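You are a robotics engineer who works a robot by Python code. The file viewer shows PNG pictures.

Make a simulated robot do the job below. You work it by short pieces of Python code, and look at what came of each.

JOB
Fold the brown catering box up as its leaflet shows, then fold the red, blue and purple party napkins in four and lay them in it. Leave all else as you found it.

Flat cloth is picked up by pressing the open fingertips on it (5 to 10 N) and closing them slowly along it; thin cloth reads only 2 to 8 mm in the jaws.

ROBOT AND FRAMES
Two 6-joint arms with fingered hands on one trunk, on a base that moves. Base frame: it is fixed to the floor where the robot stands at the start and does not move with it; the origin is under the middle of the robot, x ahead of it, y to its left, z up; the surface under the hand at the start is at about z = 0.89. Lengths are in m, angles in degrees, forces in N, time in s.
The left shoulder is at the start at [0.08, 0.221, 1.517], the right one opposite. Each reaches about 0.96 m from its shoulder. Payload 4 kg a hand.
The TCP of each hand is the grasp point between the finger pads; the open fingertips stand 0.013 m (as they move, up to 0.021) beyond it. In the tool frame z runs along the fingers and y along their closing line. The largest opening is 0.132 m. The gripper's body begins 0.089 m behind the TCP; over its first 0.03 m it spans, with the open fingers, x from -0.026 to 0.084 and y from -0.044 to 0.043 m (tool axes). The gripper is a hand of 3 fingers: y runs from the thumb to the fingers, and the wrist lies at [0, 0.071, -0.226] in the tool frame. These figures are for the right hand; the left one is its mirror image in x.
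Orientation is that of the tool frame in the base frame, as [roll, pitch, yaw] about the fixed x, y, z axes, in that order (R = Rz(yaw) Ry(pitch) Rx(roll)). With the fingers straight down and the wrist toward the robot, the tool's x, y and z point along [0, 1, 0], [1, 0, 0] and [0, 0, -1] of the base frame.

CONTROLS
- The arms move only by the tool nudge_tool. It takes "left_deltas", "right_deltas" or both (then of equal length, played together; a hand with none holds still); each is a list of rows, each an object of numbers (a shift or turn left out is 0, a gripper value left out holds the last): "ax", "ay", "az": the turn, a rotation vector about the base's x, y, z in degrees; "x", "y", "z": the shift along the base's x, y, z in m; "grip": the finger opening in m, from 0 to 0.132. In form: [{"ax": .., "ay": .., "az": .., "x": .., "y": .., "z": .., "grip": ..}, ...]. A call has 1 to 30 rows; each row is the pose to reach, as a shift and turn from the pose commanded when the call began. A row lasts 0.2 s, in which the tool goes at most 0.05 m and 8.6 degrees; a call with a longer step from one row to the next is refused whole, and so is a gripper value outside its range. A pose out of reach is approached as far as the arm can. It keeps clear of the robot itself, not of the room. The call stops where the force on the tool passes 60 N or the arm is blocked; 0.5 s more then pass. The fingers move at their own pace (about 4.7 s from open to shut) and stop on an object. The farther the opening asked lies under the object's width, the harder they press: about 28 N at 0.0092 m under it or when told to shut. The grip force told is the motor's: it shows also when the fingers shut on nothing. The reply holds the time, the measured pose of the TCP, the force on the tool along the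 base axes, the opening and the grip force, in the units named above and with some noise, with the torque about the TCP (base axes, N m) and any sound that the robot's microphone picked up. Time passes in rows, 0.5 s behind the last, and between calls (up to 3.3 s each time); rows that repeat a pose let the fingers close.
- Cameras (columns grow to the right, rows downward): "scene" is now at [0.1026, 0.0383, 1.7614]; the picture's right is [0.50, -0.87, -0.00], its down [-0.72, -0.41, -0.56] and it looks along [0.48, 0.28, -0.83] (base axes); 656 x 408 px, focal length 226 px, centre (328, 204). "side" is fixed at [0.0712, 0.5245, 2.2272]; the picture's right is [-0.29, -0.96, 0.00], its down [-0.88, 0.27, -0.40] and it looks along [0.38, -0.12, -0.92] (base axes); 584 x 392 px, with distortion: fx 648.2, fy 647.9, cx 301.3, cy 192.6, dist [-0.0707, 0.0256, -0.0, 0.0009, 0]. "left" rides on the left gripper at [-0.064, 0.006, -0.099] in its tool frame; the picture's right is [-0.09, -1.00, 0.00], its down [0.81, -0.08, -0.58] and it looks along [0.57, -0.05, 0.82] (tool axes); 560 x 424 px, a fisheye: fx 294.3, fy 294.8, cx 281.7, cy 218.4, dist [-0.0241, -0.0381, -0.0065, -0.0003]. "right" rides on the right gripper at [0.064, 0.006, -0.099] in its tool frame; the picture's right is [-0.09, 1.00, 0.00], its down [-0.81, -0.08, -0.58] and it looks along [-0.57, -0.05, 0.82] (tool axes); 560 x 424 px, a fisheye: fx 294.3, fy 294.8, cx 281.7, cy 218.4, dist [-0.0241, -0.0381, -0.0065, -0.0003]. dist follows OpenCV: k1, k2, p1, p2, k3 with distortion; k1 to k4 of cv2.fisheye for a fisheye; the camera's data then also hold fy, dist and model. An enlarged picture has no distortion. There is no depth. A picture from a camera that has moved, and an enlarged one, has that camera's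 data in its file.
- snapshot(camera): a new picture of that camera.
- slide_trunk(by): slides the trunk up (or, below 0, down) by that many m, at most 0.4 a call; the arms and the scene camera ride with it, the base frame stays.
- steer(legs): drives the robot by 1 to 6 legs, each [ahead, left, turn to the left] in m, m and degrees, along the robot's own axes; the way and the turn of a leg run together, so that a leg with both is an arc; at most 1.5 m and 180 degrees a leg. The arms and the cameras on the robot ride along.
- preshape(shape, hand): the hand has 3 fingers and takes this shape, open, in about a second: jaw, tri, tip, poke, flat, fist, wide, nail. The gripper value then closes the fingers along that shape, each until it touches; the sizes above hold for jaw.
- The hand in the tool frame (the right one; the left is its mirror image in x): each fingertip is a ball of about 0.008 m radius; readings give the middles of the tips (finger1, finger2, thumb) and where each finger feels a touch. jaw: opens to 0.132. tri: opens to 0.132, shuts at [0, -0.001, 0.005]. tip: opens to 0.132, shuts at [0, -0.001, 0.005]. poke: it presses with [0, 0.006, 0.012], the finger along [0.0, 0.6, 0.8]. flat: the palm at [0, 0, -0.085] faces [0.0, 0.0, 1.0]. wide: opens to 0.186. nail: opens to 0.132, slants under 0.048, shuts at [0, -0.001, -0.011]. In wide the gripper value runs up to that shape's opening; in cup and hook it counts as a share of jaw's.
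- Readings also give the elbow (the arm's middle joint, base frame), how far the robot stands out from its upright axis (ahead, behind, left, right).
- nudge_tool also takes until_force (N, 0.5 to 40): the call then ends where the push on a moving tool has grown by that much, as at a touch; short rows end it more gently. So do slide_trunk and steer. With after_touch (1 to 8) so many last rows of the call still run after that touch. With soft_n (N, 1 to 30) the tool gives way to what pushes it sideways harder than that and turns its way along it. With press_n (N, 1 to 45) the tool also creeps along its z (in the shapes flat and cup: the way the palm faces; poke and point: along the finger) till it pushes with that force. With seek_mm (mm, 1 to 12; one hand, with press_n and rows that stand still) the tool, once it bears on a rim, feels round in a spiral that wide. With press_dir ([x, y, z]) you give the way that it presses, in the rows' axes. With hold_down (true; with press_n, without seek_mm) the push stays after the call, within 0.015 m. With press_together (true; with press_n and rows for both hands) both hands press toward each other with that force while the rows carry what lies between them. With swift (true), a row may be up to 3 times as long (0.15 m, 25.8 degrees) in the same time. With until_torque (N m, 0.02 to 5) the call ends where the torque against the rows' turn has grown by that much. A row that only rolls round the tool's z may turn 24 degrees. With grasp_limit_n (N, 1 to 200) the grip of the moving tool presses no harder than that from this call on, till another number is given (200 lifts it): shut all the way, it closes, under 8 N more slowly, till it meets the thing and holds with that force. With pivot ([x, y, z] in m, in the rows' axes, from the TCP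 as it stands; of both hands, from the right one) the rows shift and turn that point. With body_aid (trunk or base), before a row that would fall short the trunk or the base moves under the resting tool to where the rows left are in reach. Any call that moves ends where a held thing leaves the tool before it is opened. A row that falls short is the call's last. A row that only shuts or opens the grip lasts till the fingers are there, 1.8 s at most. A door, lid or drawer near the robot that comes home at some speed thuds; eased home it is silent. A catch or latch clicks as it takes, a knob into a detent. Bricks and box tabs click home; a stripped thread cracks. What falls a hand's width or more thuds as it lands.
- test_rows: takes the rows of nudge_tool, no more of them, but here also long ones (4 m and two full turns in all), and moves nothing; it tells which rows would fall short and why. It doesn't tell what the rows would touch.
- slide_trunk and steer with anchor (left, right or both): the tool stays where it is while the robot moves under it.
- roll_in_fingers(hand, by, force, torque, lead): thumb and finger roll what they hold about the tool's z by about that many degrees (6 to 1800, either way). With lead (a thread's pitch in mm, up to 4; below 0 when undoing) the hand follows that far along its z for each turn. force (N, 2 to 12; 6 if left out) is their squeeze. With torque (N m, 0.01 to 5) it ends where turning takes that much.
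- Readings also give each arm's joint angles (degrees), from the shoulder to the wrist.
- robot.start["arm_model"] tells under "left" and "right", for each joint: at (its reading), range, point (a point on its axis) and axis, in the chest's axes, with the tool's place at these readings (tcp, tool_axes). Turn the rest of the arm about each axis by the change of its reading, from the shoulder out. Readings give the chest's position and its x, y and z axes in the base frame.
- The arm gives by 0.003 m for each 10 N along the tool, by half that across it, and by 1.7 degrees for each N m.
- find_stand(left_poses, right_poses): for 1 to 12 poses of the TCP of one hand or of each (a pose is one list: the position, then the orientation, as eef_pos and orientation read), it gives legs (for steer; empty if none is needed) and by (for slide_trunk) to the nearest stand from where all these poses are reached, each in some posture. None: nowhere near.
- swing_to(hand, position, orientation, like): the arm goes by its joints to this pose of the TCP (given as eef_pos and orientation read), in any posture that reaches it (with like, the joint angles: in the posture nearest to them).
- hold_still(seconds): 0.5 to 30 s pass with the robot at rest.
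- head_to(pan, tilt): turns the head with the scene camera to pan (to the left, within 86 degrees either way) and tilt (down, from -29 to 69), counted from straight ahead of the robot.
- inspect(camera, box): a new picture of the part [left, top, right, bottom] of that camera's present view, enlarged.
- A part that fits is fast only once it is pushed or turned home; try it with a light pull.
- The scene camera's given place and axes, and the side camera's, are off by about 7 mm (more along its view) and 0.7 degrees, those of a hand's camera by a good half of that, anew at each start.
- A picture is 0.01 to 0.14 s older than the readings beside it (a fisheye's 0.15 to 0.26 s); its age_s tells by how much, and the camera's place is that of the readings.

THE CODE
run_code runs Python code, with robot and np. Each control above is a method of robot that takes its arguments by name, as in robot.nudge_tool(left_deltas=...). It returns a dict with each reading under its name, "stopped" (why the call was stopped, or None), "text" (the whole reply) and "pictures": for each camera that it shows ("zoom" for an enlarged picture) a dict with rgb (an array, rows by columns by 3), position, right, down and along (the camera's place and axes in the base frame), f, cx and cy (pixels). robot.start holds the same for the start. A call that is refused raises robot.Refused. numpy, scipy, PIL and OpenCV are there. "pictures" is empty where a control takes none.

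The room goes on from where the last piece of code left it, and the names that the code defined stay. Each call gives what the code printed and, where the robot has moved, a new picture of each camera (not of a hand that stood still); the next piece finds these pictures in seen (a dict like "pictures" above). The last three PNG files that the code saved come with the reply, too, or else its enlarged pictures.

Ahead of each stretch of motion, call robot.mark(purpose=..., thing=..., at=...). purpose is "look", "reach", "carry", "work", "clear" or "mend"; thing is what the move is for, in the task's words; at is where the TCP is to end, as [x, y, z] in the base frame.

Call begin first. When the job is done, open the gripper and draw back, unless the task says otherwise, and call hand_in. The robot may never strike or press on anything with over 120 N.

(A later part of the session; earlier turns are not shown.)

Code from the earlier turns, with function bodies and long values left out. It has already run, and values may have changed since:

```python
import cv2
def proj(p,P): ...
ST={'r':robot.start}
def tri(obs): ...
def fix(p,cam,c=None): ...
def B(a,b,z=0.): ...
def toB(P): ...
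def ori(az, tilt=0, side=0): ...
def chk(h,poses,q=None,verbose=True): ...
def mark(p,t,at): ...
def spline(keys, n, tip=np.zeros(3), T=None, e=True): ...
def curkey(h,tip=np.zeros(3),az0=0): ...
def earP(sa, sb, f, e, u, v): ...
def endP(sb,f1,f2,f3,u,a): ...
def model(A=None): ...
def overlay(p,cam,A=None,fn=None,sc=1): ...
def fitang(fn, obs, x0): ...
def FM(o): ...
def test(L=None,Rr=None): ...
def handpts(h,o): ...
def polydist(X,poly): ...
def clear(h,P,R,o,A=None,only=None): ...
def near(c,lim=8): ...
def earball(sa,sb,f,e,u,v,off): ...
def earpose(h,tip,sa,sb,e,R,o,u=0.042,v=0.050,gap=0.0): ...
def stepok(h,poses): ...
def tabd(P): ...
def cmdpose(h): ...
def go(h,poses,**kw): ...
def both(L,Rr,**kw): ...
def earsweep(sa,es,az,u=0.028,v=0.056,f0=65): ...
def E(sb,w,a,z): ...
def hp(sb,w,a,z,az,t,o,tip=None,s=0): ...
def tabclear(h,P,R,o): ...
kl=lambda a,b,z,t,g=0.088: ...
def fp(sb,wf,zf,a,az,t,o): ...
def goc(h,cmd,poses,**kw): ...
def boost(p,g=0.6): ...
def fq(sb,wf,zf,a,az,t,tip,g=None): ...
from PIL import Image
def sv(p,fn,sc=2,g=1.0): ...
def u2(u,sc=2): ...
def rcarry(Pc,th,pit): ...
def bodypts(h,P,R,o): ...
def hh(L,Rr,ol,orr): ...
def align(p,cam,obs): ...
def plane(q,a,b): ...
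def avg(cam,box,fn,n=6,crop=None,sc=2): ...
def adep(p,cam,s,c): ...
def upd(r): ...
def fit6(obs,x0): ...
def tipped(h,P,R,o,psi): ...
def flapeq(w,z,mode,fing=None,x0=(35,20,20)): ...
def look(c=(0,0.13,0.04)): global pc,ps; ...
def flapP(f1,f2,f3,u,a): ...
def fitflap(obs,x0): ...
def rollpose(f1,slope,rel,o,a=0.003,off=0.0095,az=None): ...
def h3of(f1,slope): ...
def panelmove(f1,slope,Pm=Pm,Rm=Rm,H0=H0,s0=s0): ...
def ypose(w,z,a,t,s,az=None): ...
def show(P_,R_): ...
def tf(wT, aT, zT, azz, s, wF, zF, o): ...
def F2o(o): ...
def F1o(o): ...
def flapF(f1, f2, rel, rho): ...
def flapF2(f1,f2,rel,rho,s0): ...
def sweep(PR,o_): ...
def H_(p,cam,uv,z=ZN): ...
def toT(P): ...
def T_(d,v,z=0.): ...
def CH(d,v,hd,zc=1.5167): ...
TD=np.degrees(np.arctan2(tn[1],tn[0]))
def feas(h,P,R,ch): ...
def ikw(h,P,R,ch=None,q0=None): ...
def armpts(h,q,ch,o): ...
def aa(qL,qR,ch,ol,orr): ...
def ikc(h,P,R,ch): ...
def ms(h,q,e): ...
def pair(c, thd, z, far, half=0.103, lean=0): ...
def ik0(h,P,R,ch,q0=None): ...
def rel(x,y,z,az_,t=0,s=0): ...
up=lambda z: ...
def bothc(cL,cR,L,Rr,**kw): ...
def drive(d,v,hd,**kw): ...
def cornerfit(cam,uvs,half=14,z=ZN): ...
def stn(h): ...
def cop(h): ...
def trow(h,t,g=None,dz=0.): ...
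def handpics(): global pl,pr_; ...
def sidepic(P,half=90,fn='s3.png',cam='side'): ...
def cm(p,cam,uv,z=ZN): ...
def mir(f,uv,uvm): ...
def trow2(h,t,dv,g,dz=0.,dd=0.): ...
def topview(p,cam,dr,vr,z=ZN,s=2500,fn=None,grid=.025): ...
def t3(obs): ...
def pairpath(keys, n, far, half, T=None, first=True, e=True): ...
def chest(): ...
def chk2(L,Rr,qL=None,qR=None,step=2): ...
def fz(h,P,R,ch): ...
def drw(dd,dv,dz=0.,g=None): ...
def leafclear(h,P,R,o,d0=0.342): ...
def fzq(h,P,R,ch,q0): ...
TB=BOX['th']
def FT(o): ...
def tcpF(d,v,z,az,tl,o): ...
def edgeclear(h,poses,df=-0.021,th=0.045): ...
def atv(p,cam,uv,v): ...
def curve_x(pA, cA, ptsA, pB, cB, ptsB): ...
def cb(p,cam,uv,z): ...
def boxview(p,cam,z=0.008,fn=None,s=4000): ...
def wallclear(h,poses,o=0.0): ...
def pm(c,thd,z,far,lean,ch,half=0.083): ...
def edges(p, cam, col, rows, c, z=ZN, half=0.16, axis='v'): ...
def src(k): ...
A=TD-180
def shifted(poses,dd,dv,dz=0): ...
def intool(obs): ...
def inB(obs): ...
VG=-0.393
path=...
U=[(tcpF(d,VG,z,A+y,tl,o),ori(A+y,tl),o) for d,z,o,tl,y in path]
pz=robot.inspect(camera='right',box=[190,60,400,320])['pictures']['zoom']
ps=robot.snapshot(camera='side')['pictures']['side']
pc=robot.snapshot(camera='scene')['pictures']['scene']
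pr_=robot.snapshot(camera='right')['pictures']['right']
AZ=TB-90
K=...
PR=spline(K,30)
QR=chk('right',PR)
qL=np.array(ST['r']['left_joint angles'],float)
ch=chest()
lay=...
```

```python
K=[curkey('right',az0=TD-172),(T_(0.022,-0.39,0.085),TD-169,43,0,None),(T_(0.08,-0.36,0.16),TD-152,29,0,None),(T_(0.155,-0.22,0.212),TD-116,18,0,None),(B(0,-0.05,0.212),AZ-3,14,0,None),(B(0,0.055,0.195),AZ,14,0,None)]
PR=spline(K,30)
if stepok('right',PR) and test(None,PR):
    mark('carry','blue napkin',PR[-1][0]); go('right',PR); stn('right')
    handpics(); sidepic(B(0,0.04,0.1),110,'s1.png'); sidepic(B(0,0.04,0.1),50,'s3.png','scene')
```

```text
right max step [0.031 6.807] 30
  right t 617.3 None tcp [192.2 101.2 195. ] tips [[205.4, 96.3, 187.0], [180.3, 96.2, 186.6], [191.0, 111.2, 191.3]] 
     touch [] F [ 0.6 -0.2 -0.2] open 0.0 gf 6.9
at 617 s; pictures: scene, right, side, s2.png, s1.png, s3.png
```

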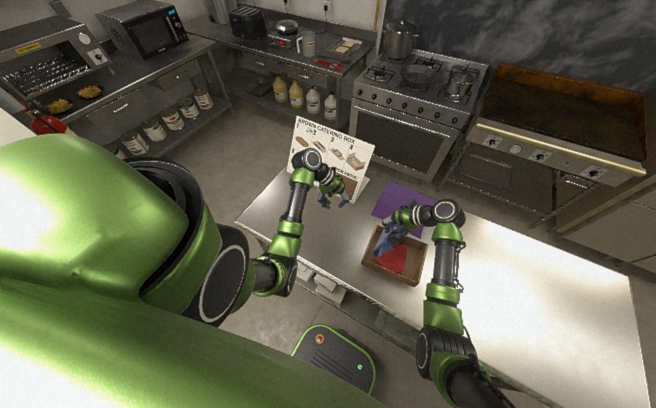

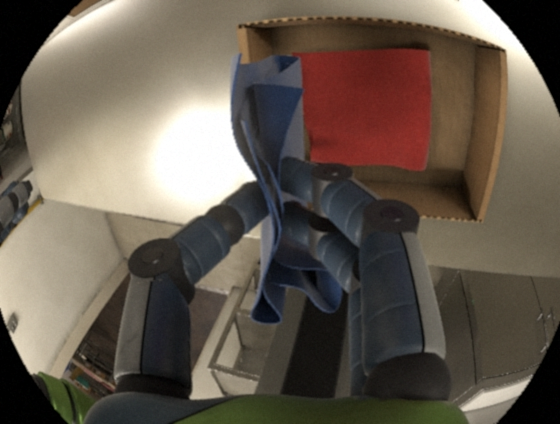

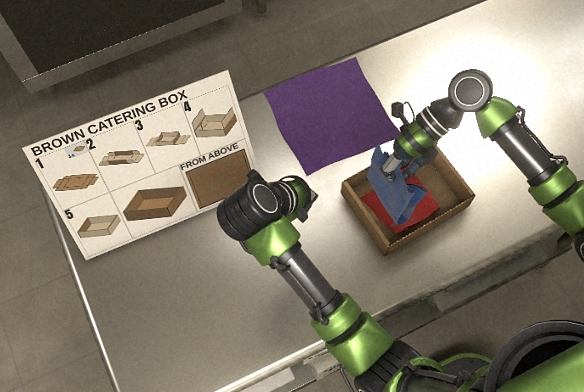

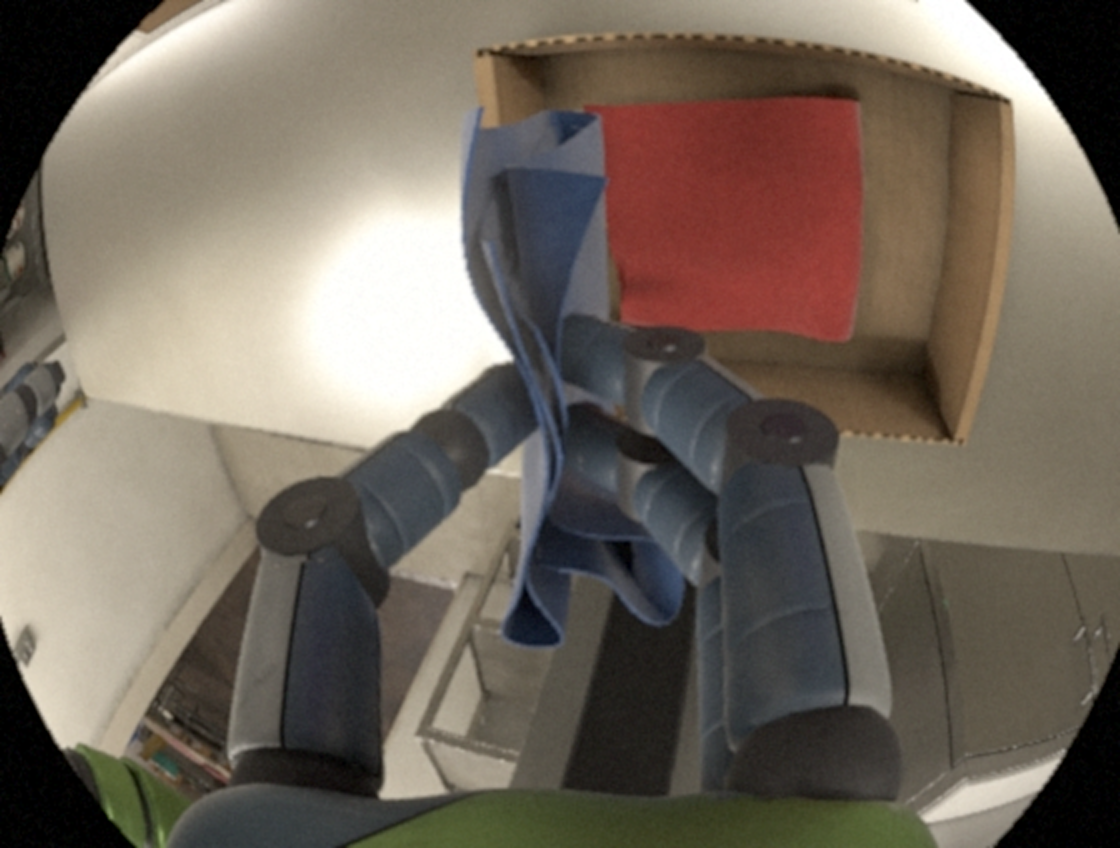

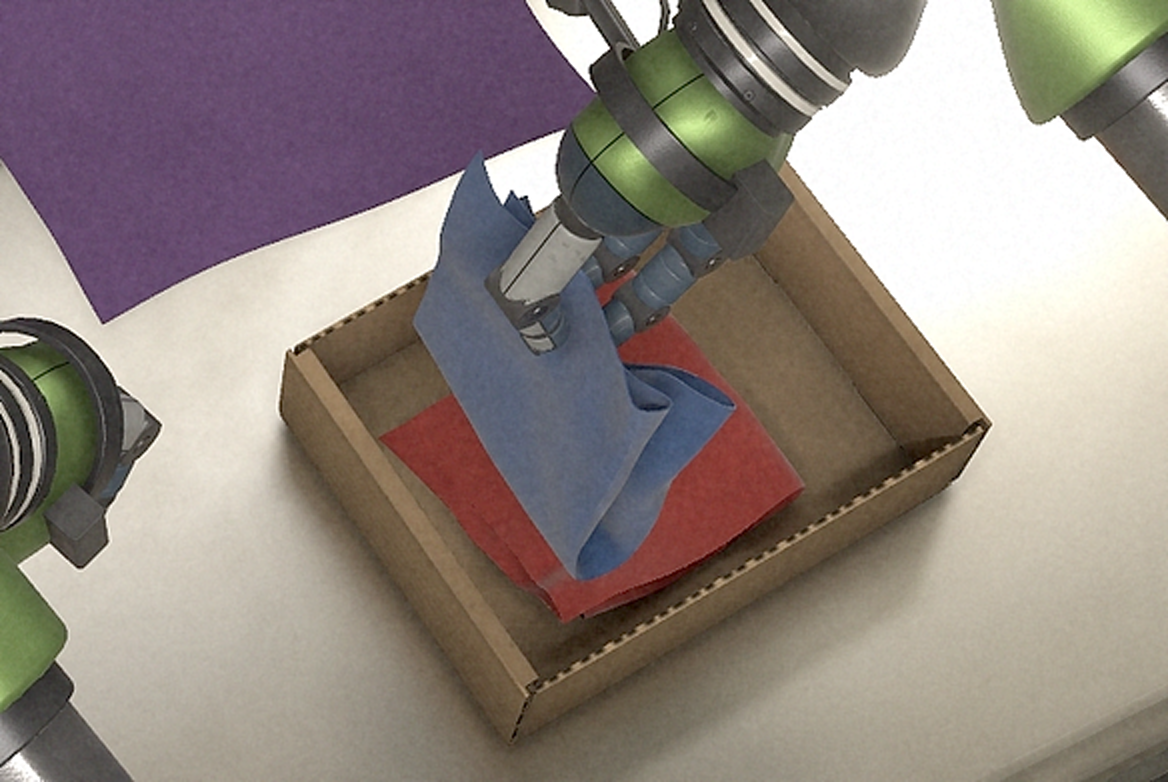

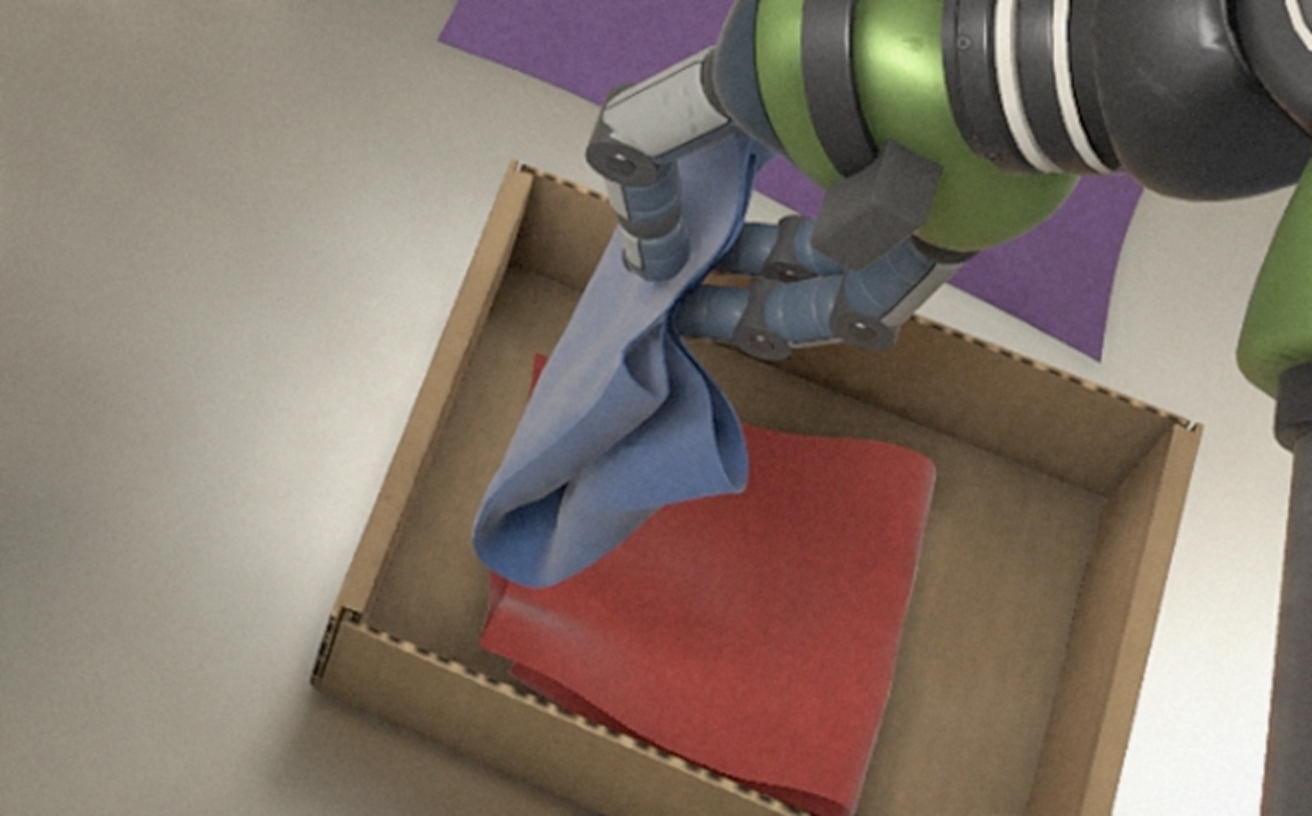

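```python
pS=sidepic(B(0,0.04,0.1),110,'s1.png'); pC=sidepic(B(0,0.04,0.1),50,'s3.png','scene')
def b3(obs):
    P=tri([(fix(p,c),u2(uv)) for p,c,uv in obs]); return (1000*toB(P)).round(1),[(2*np.array(proj(fix(p,c),P))+.5-np.array(uv)).round(1).tolist() for p,c,uv in obs]
print('near top (thumb layer)',b3([(pS,'side',(668,405)),(pC,'scene',(660,400)),(pr_,'right',(530,645))]))
print('near top (finger layer)',b3([(pS,'side',(735,406)),(pC,'scene',(744,490)),(pr_,'right',(668,622))]))
print('near bottom',b3([(pS,'side',(582,580)),(pC,'scene',(495,575))]))
print('far top',b3([(pS,'side',(481,153)),(pr_,'right',(480,108))]))
print('far bottom',b3([(pS,'side',(415,322)),(pr_,'right',(560,113))]))
print('red near left',b3([(pS,'side',(565,620)),(pC,'scene',(481,648))]))
print('red far left',b3([(pS,'side',(380,438)),(pC,'scene',(536,354)),(pr_,'right',(585,105))]))
print('red far right',b3([(pC,'scene',(933,462)),(pr_,'right',(860,102))]))
print('rim far left',b3([(pS,'side',(292,352)),(pC,'scene',(514,162)),(pr_,'right',(478,51))]))
for tl in (10,20,25,30,35):
    print(tl,[(b,[wallclear('right',[(B(0,b/1000,z/1000),ori(AZ,tl),0.0)])[0][0] for z in (45,55,65)]) for b in (-10,-20,-30,-40)])
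```

```text
near top (thumb layer) (array([-56.2,  55.9, 217.9]), [[0.1, 2.5], [-5.9, -8.6], [11.0, 2.4]])
near top (finger layer) (array([-63.6,  25.8, 198.8]), [[3.3, -0.9], [-2.9, -1.6], [-0.2, -1.5]])
near bottom (array([-61.5,  74.1,  80.6]), [[-0.1, -0.4], [0.4, 0.8]])
far top (array([ 66.1,  52.8, 212.6]), [[1.5, 1.1], [-2.6, -3.3]])
far bottom (array([59.1, 71.9, 96.5]), [[5.6, 2.7], [-4.7, -5.3]])
red near left (array([-56.9,  68.2,  14.4]), [[-0.1, 1.0], [1.8, -0.3]])
red far left (array([55.9, 83.1,  1.2]), [[1.6, -0.5], [0.8, 2.6], [-2.1, -1.4]])
red far right (array([ 63.1, -49.2,  21.1]), [[5.1, 1.1], [-2.8, -0.0]])
rim far left (array([ 88.1, 112. ,  62.1]), [[0.9, -0.3], [1.4, 4.1], [-3.0, -1.8]])
10 [(-10, [38, 41, 46]), (-20, [28, 32, 38]), (-30, [19, 24, 31]), (-40, [10, 17, 23])]
20 [(-10, [31, 33, 37]), (-20, [21, 24, 29]), (-30, [11, 15, 21]), (-40, [1, 7, 15])]
25 [(-10, [27, 30, 33]), (-20, [17, 20, 24]), (-30, [8, 11, 16]), (-40, [-1, 2, 10])]
30 [(-10, [22, 26, 29]), (-20, [13, 17, 20]), (-30, [4, 7, 12]), (-40, [-6, -2, 5])]
35 [(-10, [17, 21, 26]), (-20, [8, 13, 17]), (-30, [-1, 4, 8]), (-40, [-9, -4, 0])]
at 617 s; pictures: s1.png, s3.png
```

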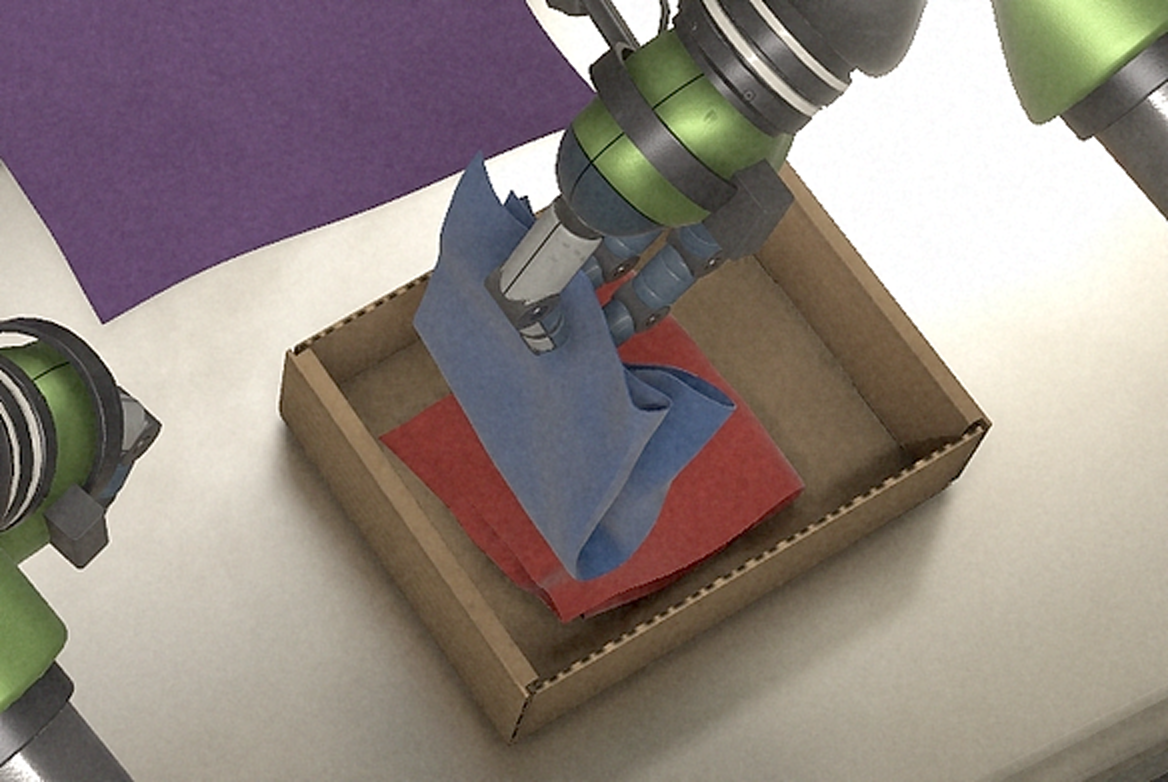

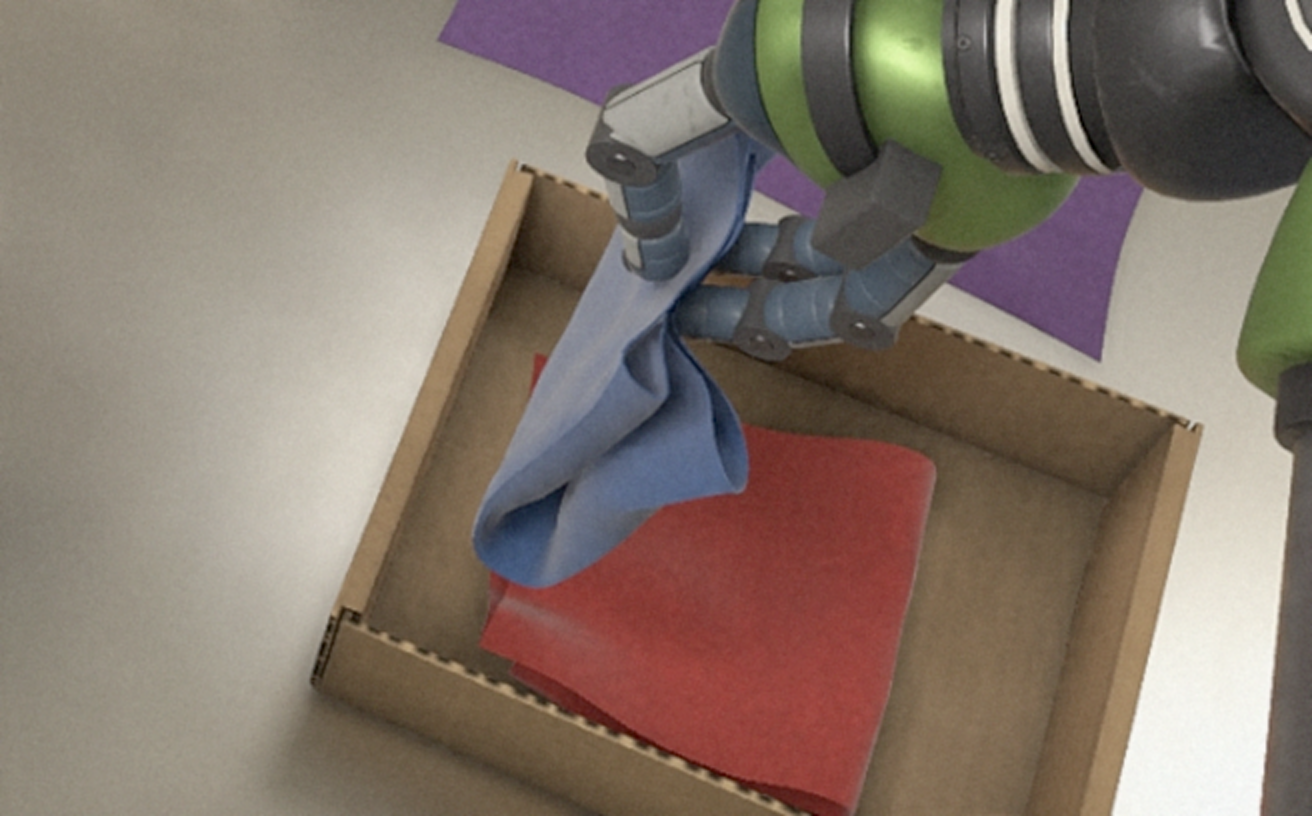

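```python
K=[curkey('right',az0=AZ),(B(0,0.063,0.15),AZ,14,0,None),(B(0,0.056,0.122),AZ,17,0,None),(B(0,0.024,0.099),AZ,23,0,None),(B(0,-0.003,0.074),AZ,28,0,None),(B(0,-0.019,0.049),AZ,30,0,None)]
PR=spline(K,22,T=[0,4,7,12,17,22])
print(wallclear('right',PR)[-6:])
if stepok('right',PR) and test(None,PR):
    mark('carry','blue napkin',PR[-1][0]); go('right',PR); stn('right')
    handpics(); pS=sidepic(B(0,0.02,0.05),110,'s1.png'); pC=sidepic(B(0,0.02,0.05),50,'s3.png','scene')
```

```text
[(33, 'f12.0'), (28, 'f12.0'), (24, 'f12.0'), (20, 'f12.2'), (17, 'f22.2'), (15, 'f12.2')]
right max step [0.012 1.602] 22
  right t 622.1 None tcp [198.5  27.3  49.3] tips [[211.4, 24.9, 39.8], [186.3, 24.7, 40.3], [197.2, 38.0, 48.5]] 
     touch [] F [0.6 0.  0.4] open 0.0 gf 6.8
at 622 s; pictures: scene, right, side, s2.png, s1.png, s3.png
```

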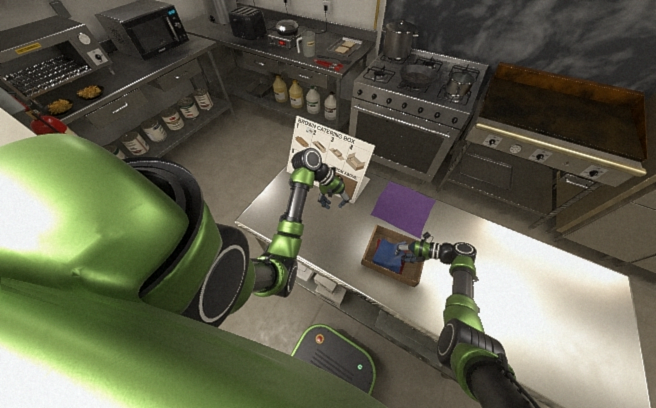

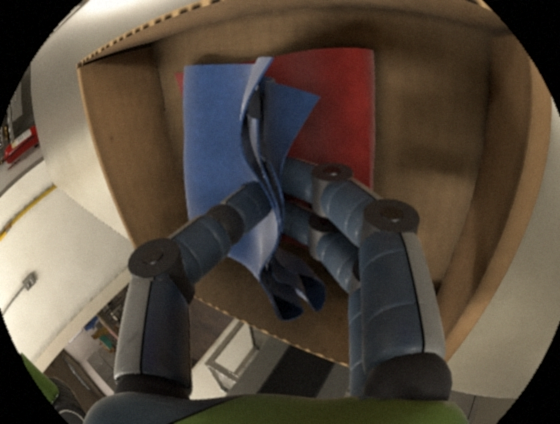

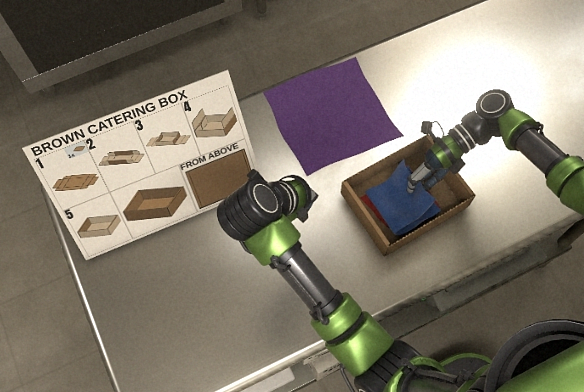

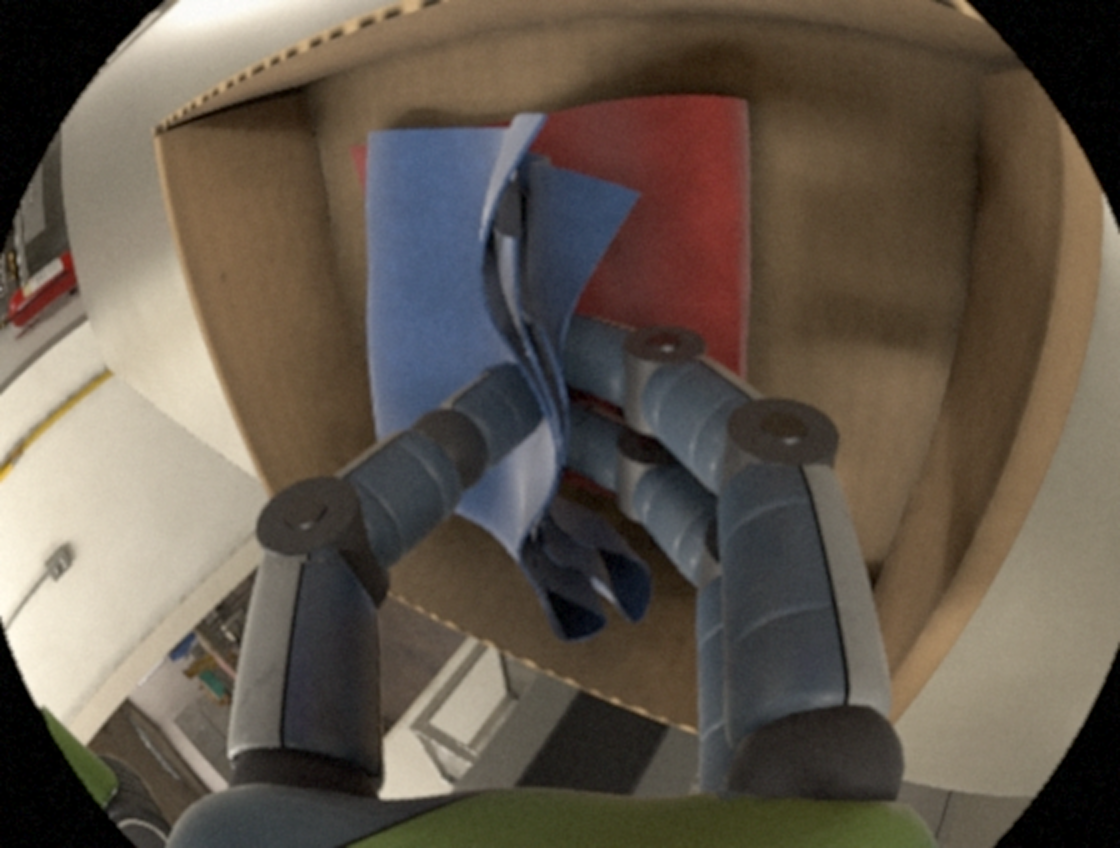

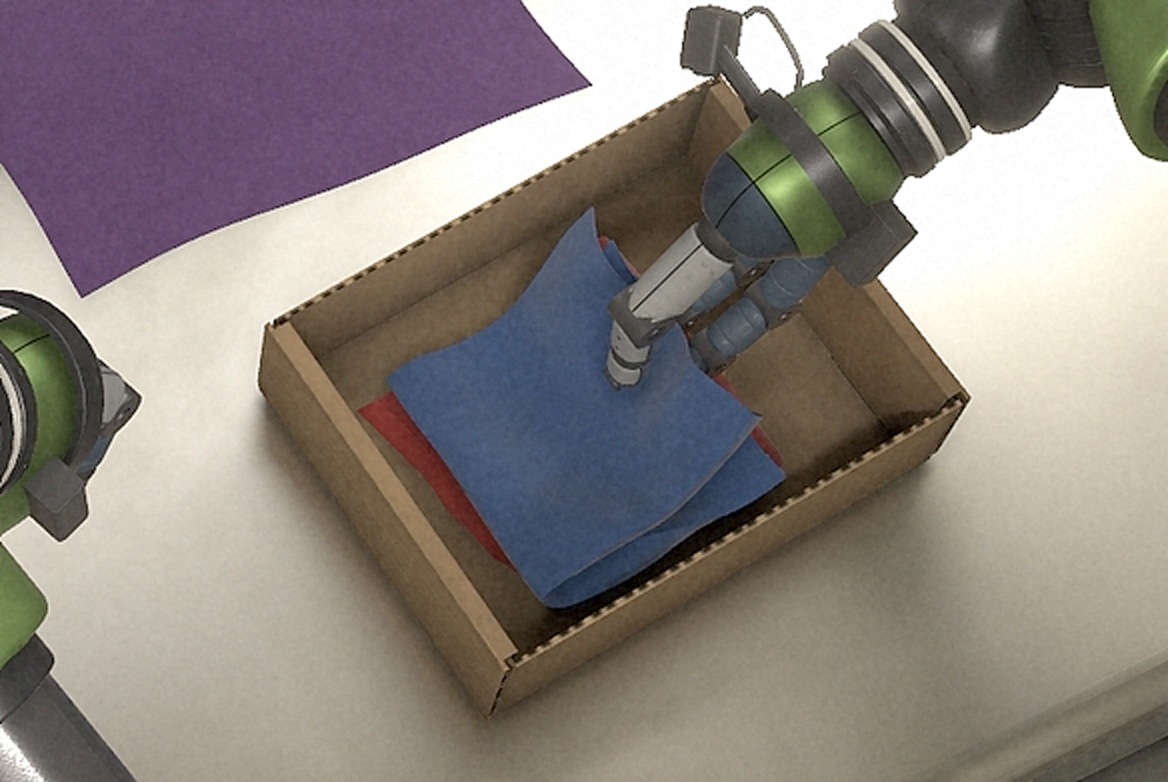

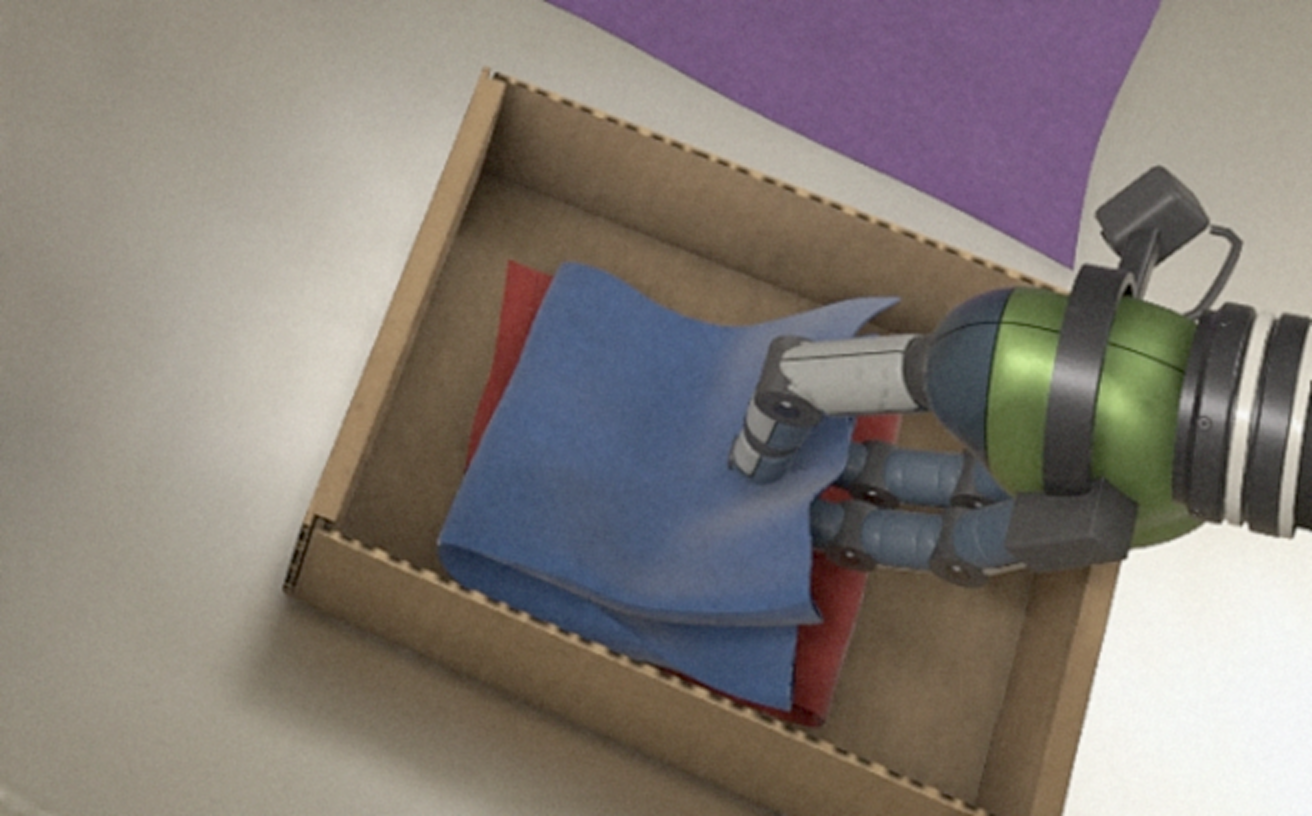

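```python
K=[curkey('right',az0=AZ),(B(0,-0.021,0.052),AZ,26,0,0.024),(B(0,-0.033,0.056),AZ,15,0,0.024),(B(0,-0.040,0.068),AZ,7,0,0.024),(B(0,-0.040,0.105),AZ,4,0,0.024),(B(0.01,-0.036,0.16),AZ,4,0,0.024)]
PR=spline(K,17,T=[0,4,8,11,14,17],e=False)
print(wallclear('right',PR))
if min(c[0] for c in wallclear('right',PR))>=3 and stepok('right',PR) and test(None,PR):
    mark('clear','blue napkin',PR[-1][0]); go('right',PR); stn('right')
    handpics(); pS=sidepic(B(0,0.02,0.05),110,'s1.png'); pC=sidepic(B(0,0.02,0.05),50,'s3.png','scene')
```

```text
[(12, 'f12.2'), (13, 'f12.2'), (13, 'f22.0'), (13, 'f12.0'), (13, 'f12.0'), (13, 'f22.0'), (13, 'f22.0'), (14, 'f21.8'), (16, 'f11.6'), (18, 'f21.4'), (21, 'f21.2'), (26, 'f11.0'), (35, 'f10.8'), (46, 'f10.4'), (57, 'f10.0'), (72, 'f10.0'), (90, 'f10.0')]
right max step [0.021 3.162] 17
  right t 626.0 None tcp [210.6  11.8 160.2] tips [[224.1, -7.6, 154.1], [200.2, -9.0, 153.5], [208.6, 32.5, 157.5]] 
     touch [] F [ 1.  -0.3 -0.7] open 0.0244 gf 0.0
at 626 s; pictures: scene, right, side, s2.png, s1.png, s3.png
```

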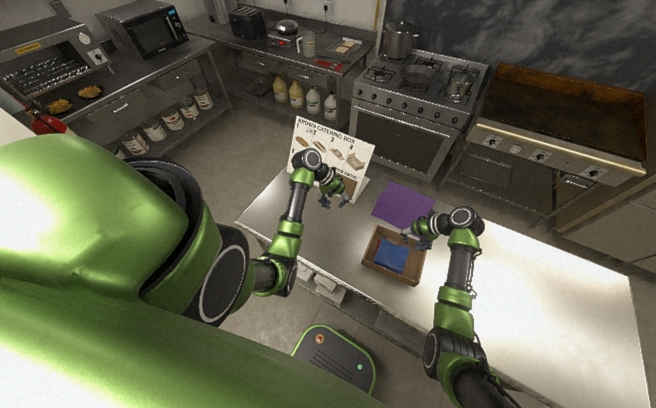

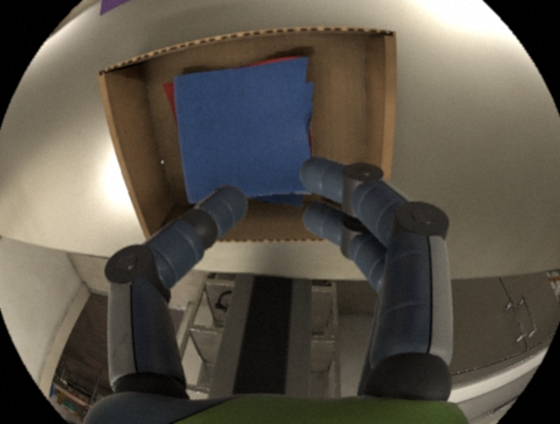

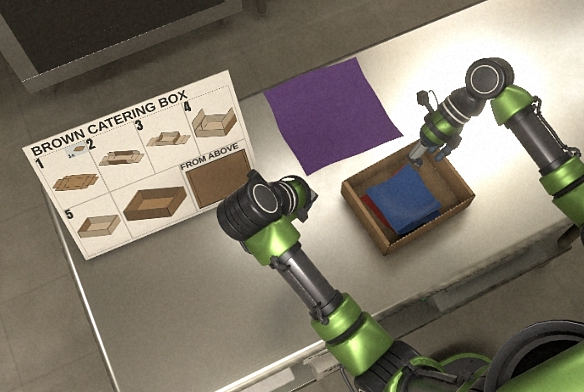

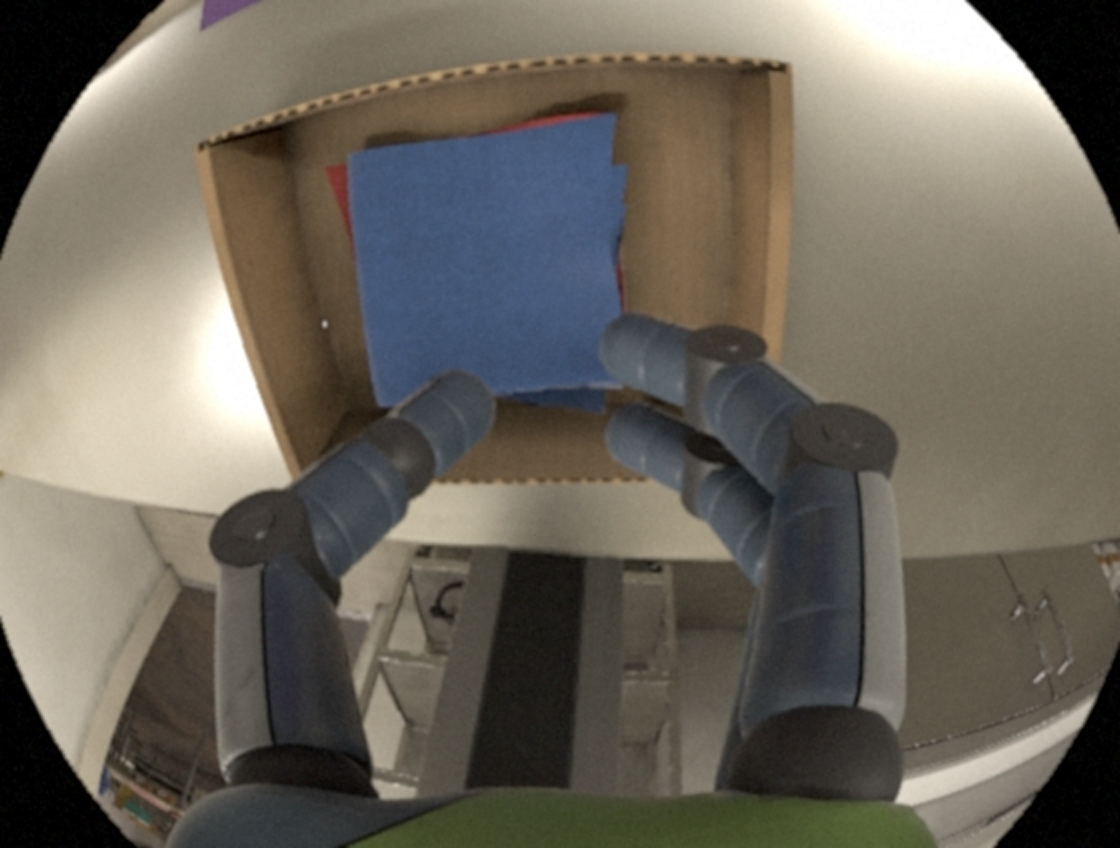

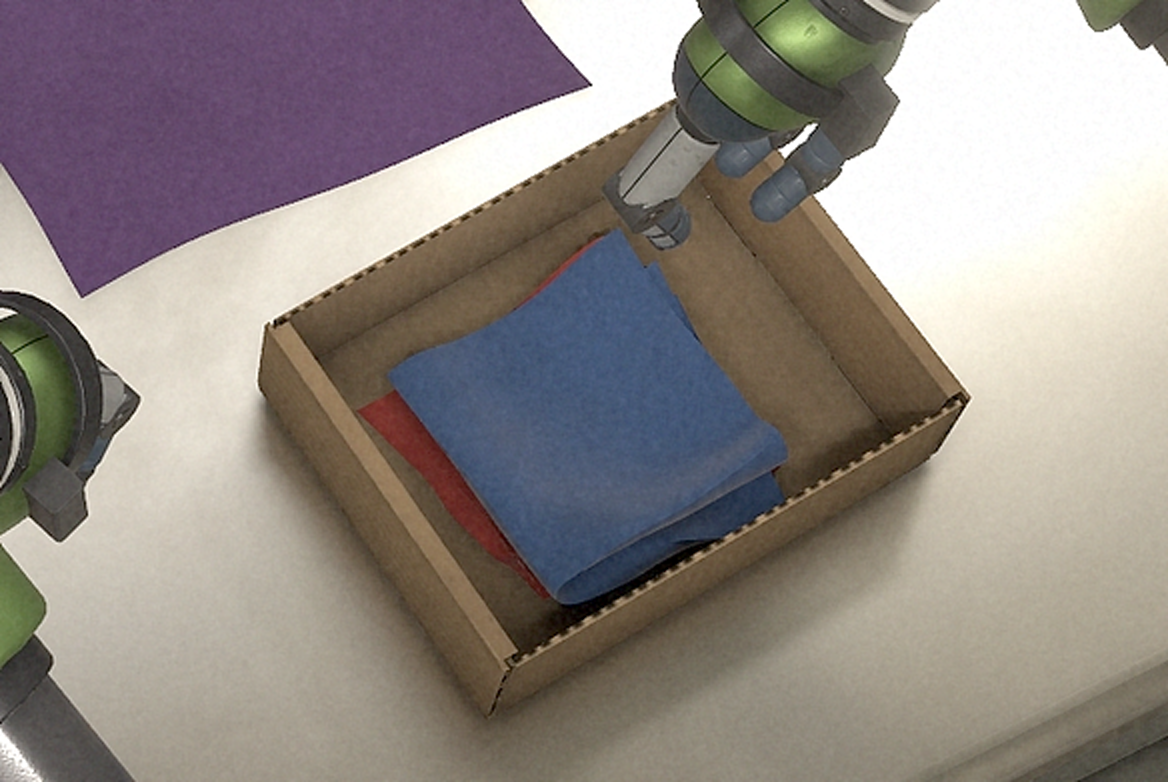

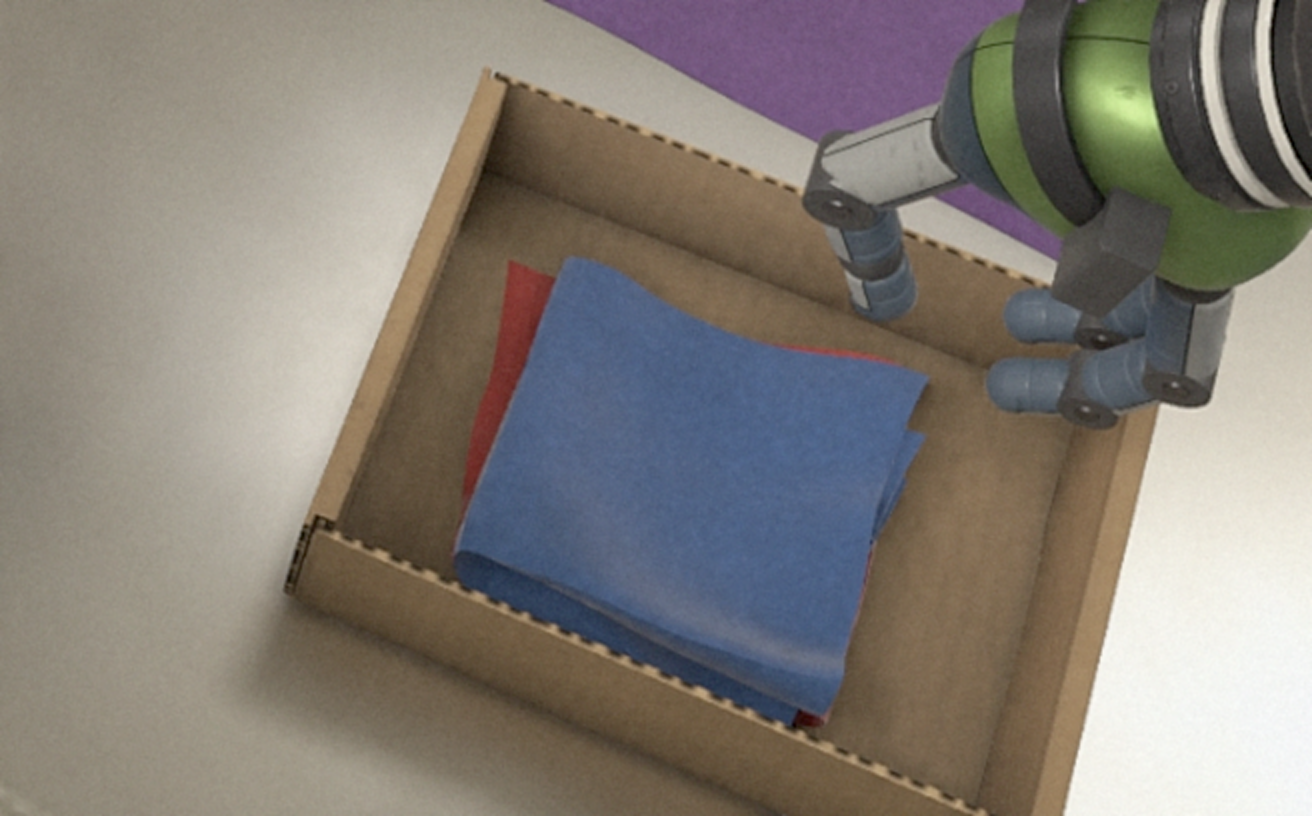

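```python
print('near left top',b3([(pS,'side',(555,590)),(pC,'scene',(458,552)),(pr_,'right',(380,404))]))
print('near right top',b3([(pS,'side',(786,440)),(pC,'scene',(843,675)),(pr_,'right',(620,385))]))
print('far left top',b3([(pS,'side',(392,372)),(pC,'scene',(568,258)),(pr_,'right',(352,155))]))
print('far right top',b3([(pS,'side',(620,229)),(pC,'scene',(929,375)),(pr_,'right',(615,114))]))
print('far right lower',b3([(pS,'side',(658,264)),(pC,'scene',(924,433)),(pr_,'right',(627,165))]))
pS=sidepic(T_(0.465,0.092,0),110,'s1.png'); pC=sidepic(T_(0.465,0.092,0),50,'s3.png','scene')
ps=robot.snapshot(camera='side')['pictures']['side']
topview(ps,'side',(-0.05,0.68),(-0.5,0.4),s=1200,fn='s2.png',grid=0.05);
```

```text
near left top (array([-62.7,  68.7,  32.5]), [[1.9, 1.1], [-0.1, -1.1], [-0.3, -0.6]])
near right top (array([-56.1, -50.4,  37. ]), [[-1.6, -5.8], [-3.4, 7.3], [-0.7, 0.7]])
far left top (array([60. , 64.9, 11.8]), [[0.7, 1.0], [2.1, 2.9], [-2.3, -1.3]])
far right top (array([ 63. , -54.7,  21.1]), [[0.9, -1.8], [-1.4, 2.7], [-1.1, -0.6]])
far right lower (array([ 40.7, -57.9,  23.2]), [[-0.2, -2.7], [-0.5, 4.1], [-1.6, 0.0]])
at 626 s; pictures: s1.png, s3.png, s2.png
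```

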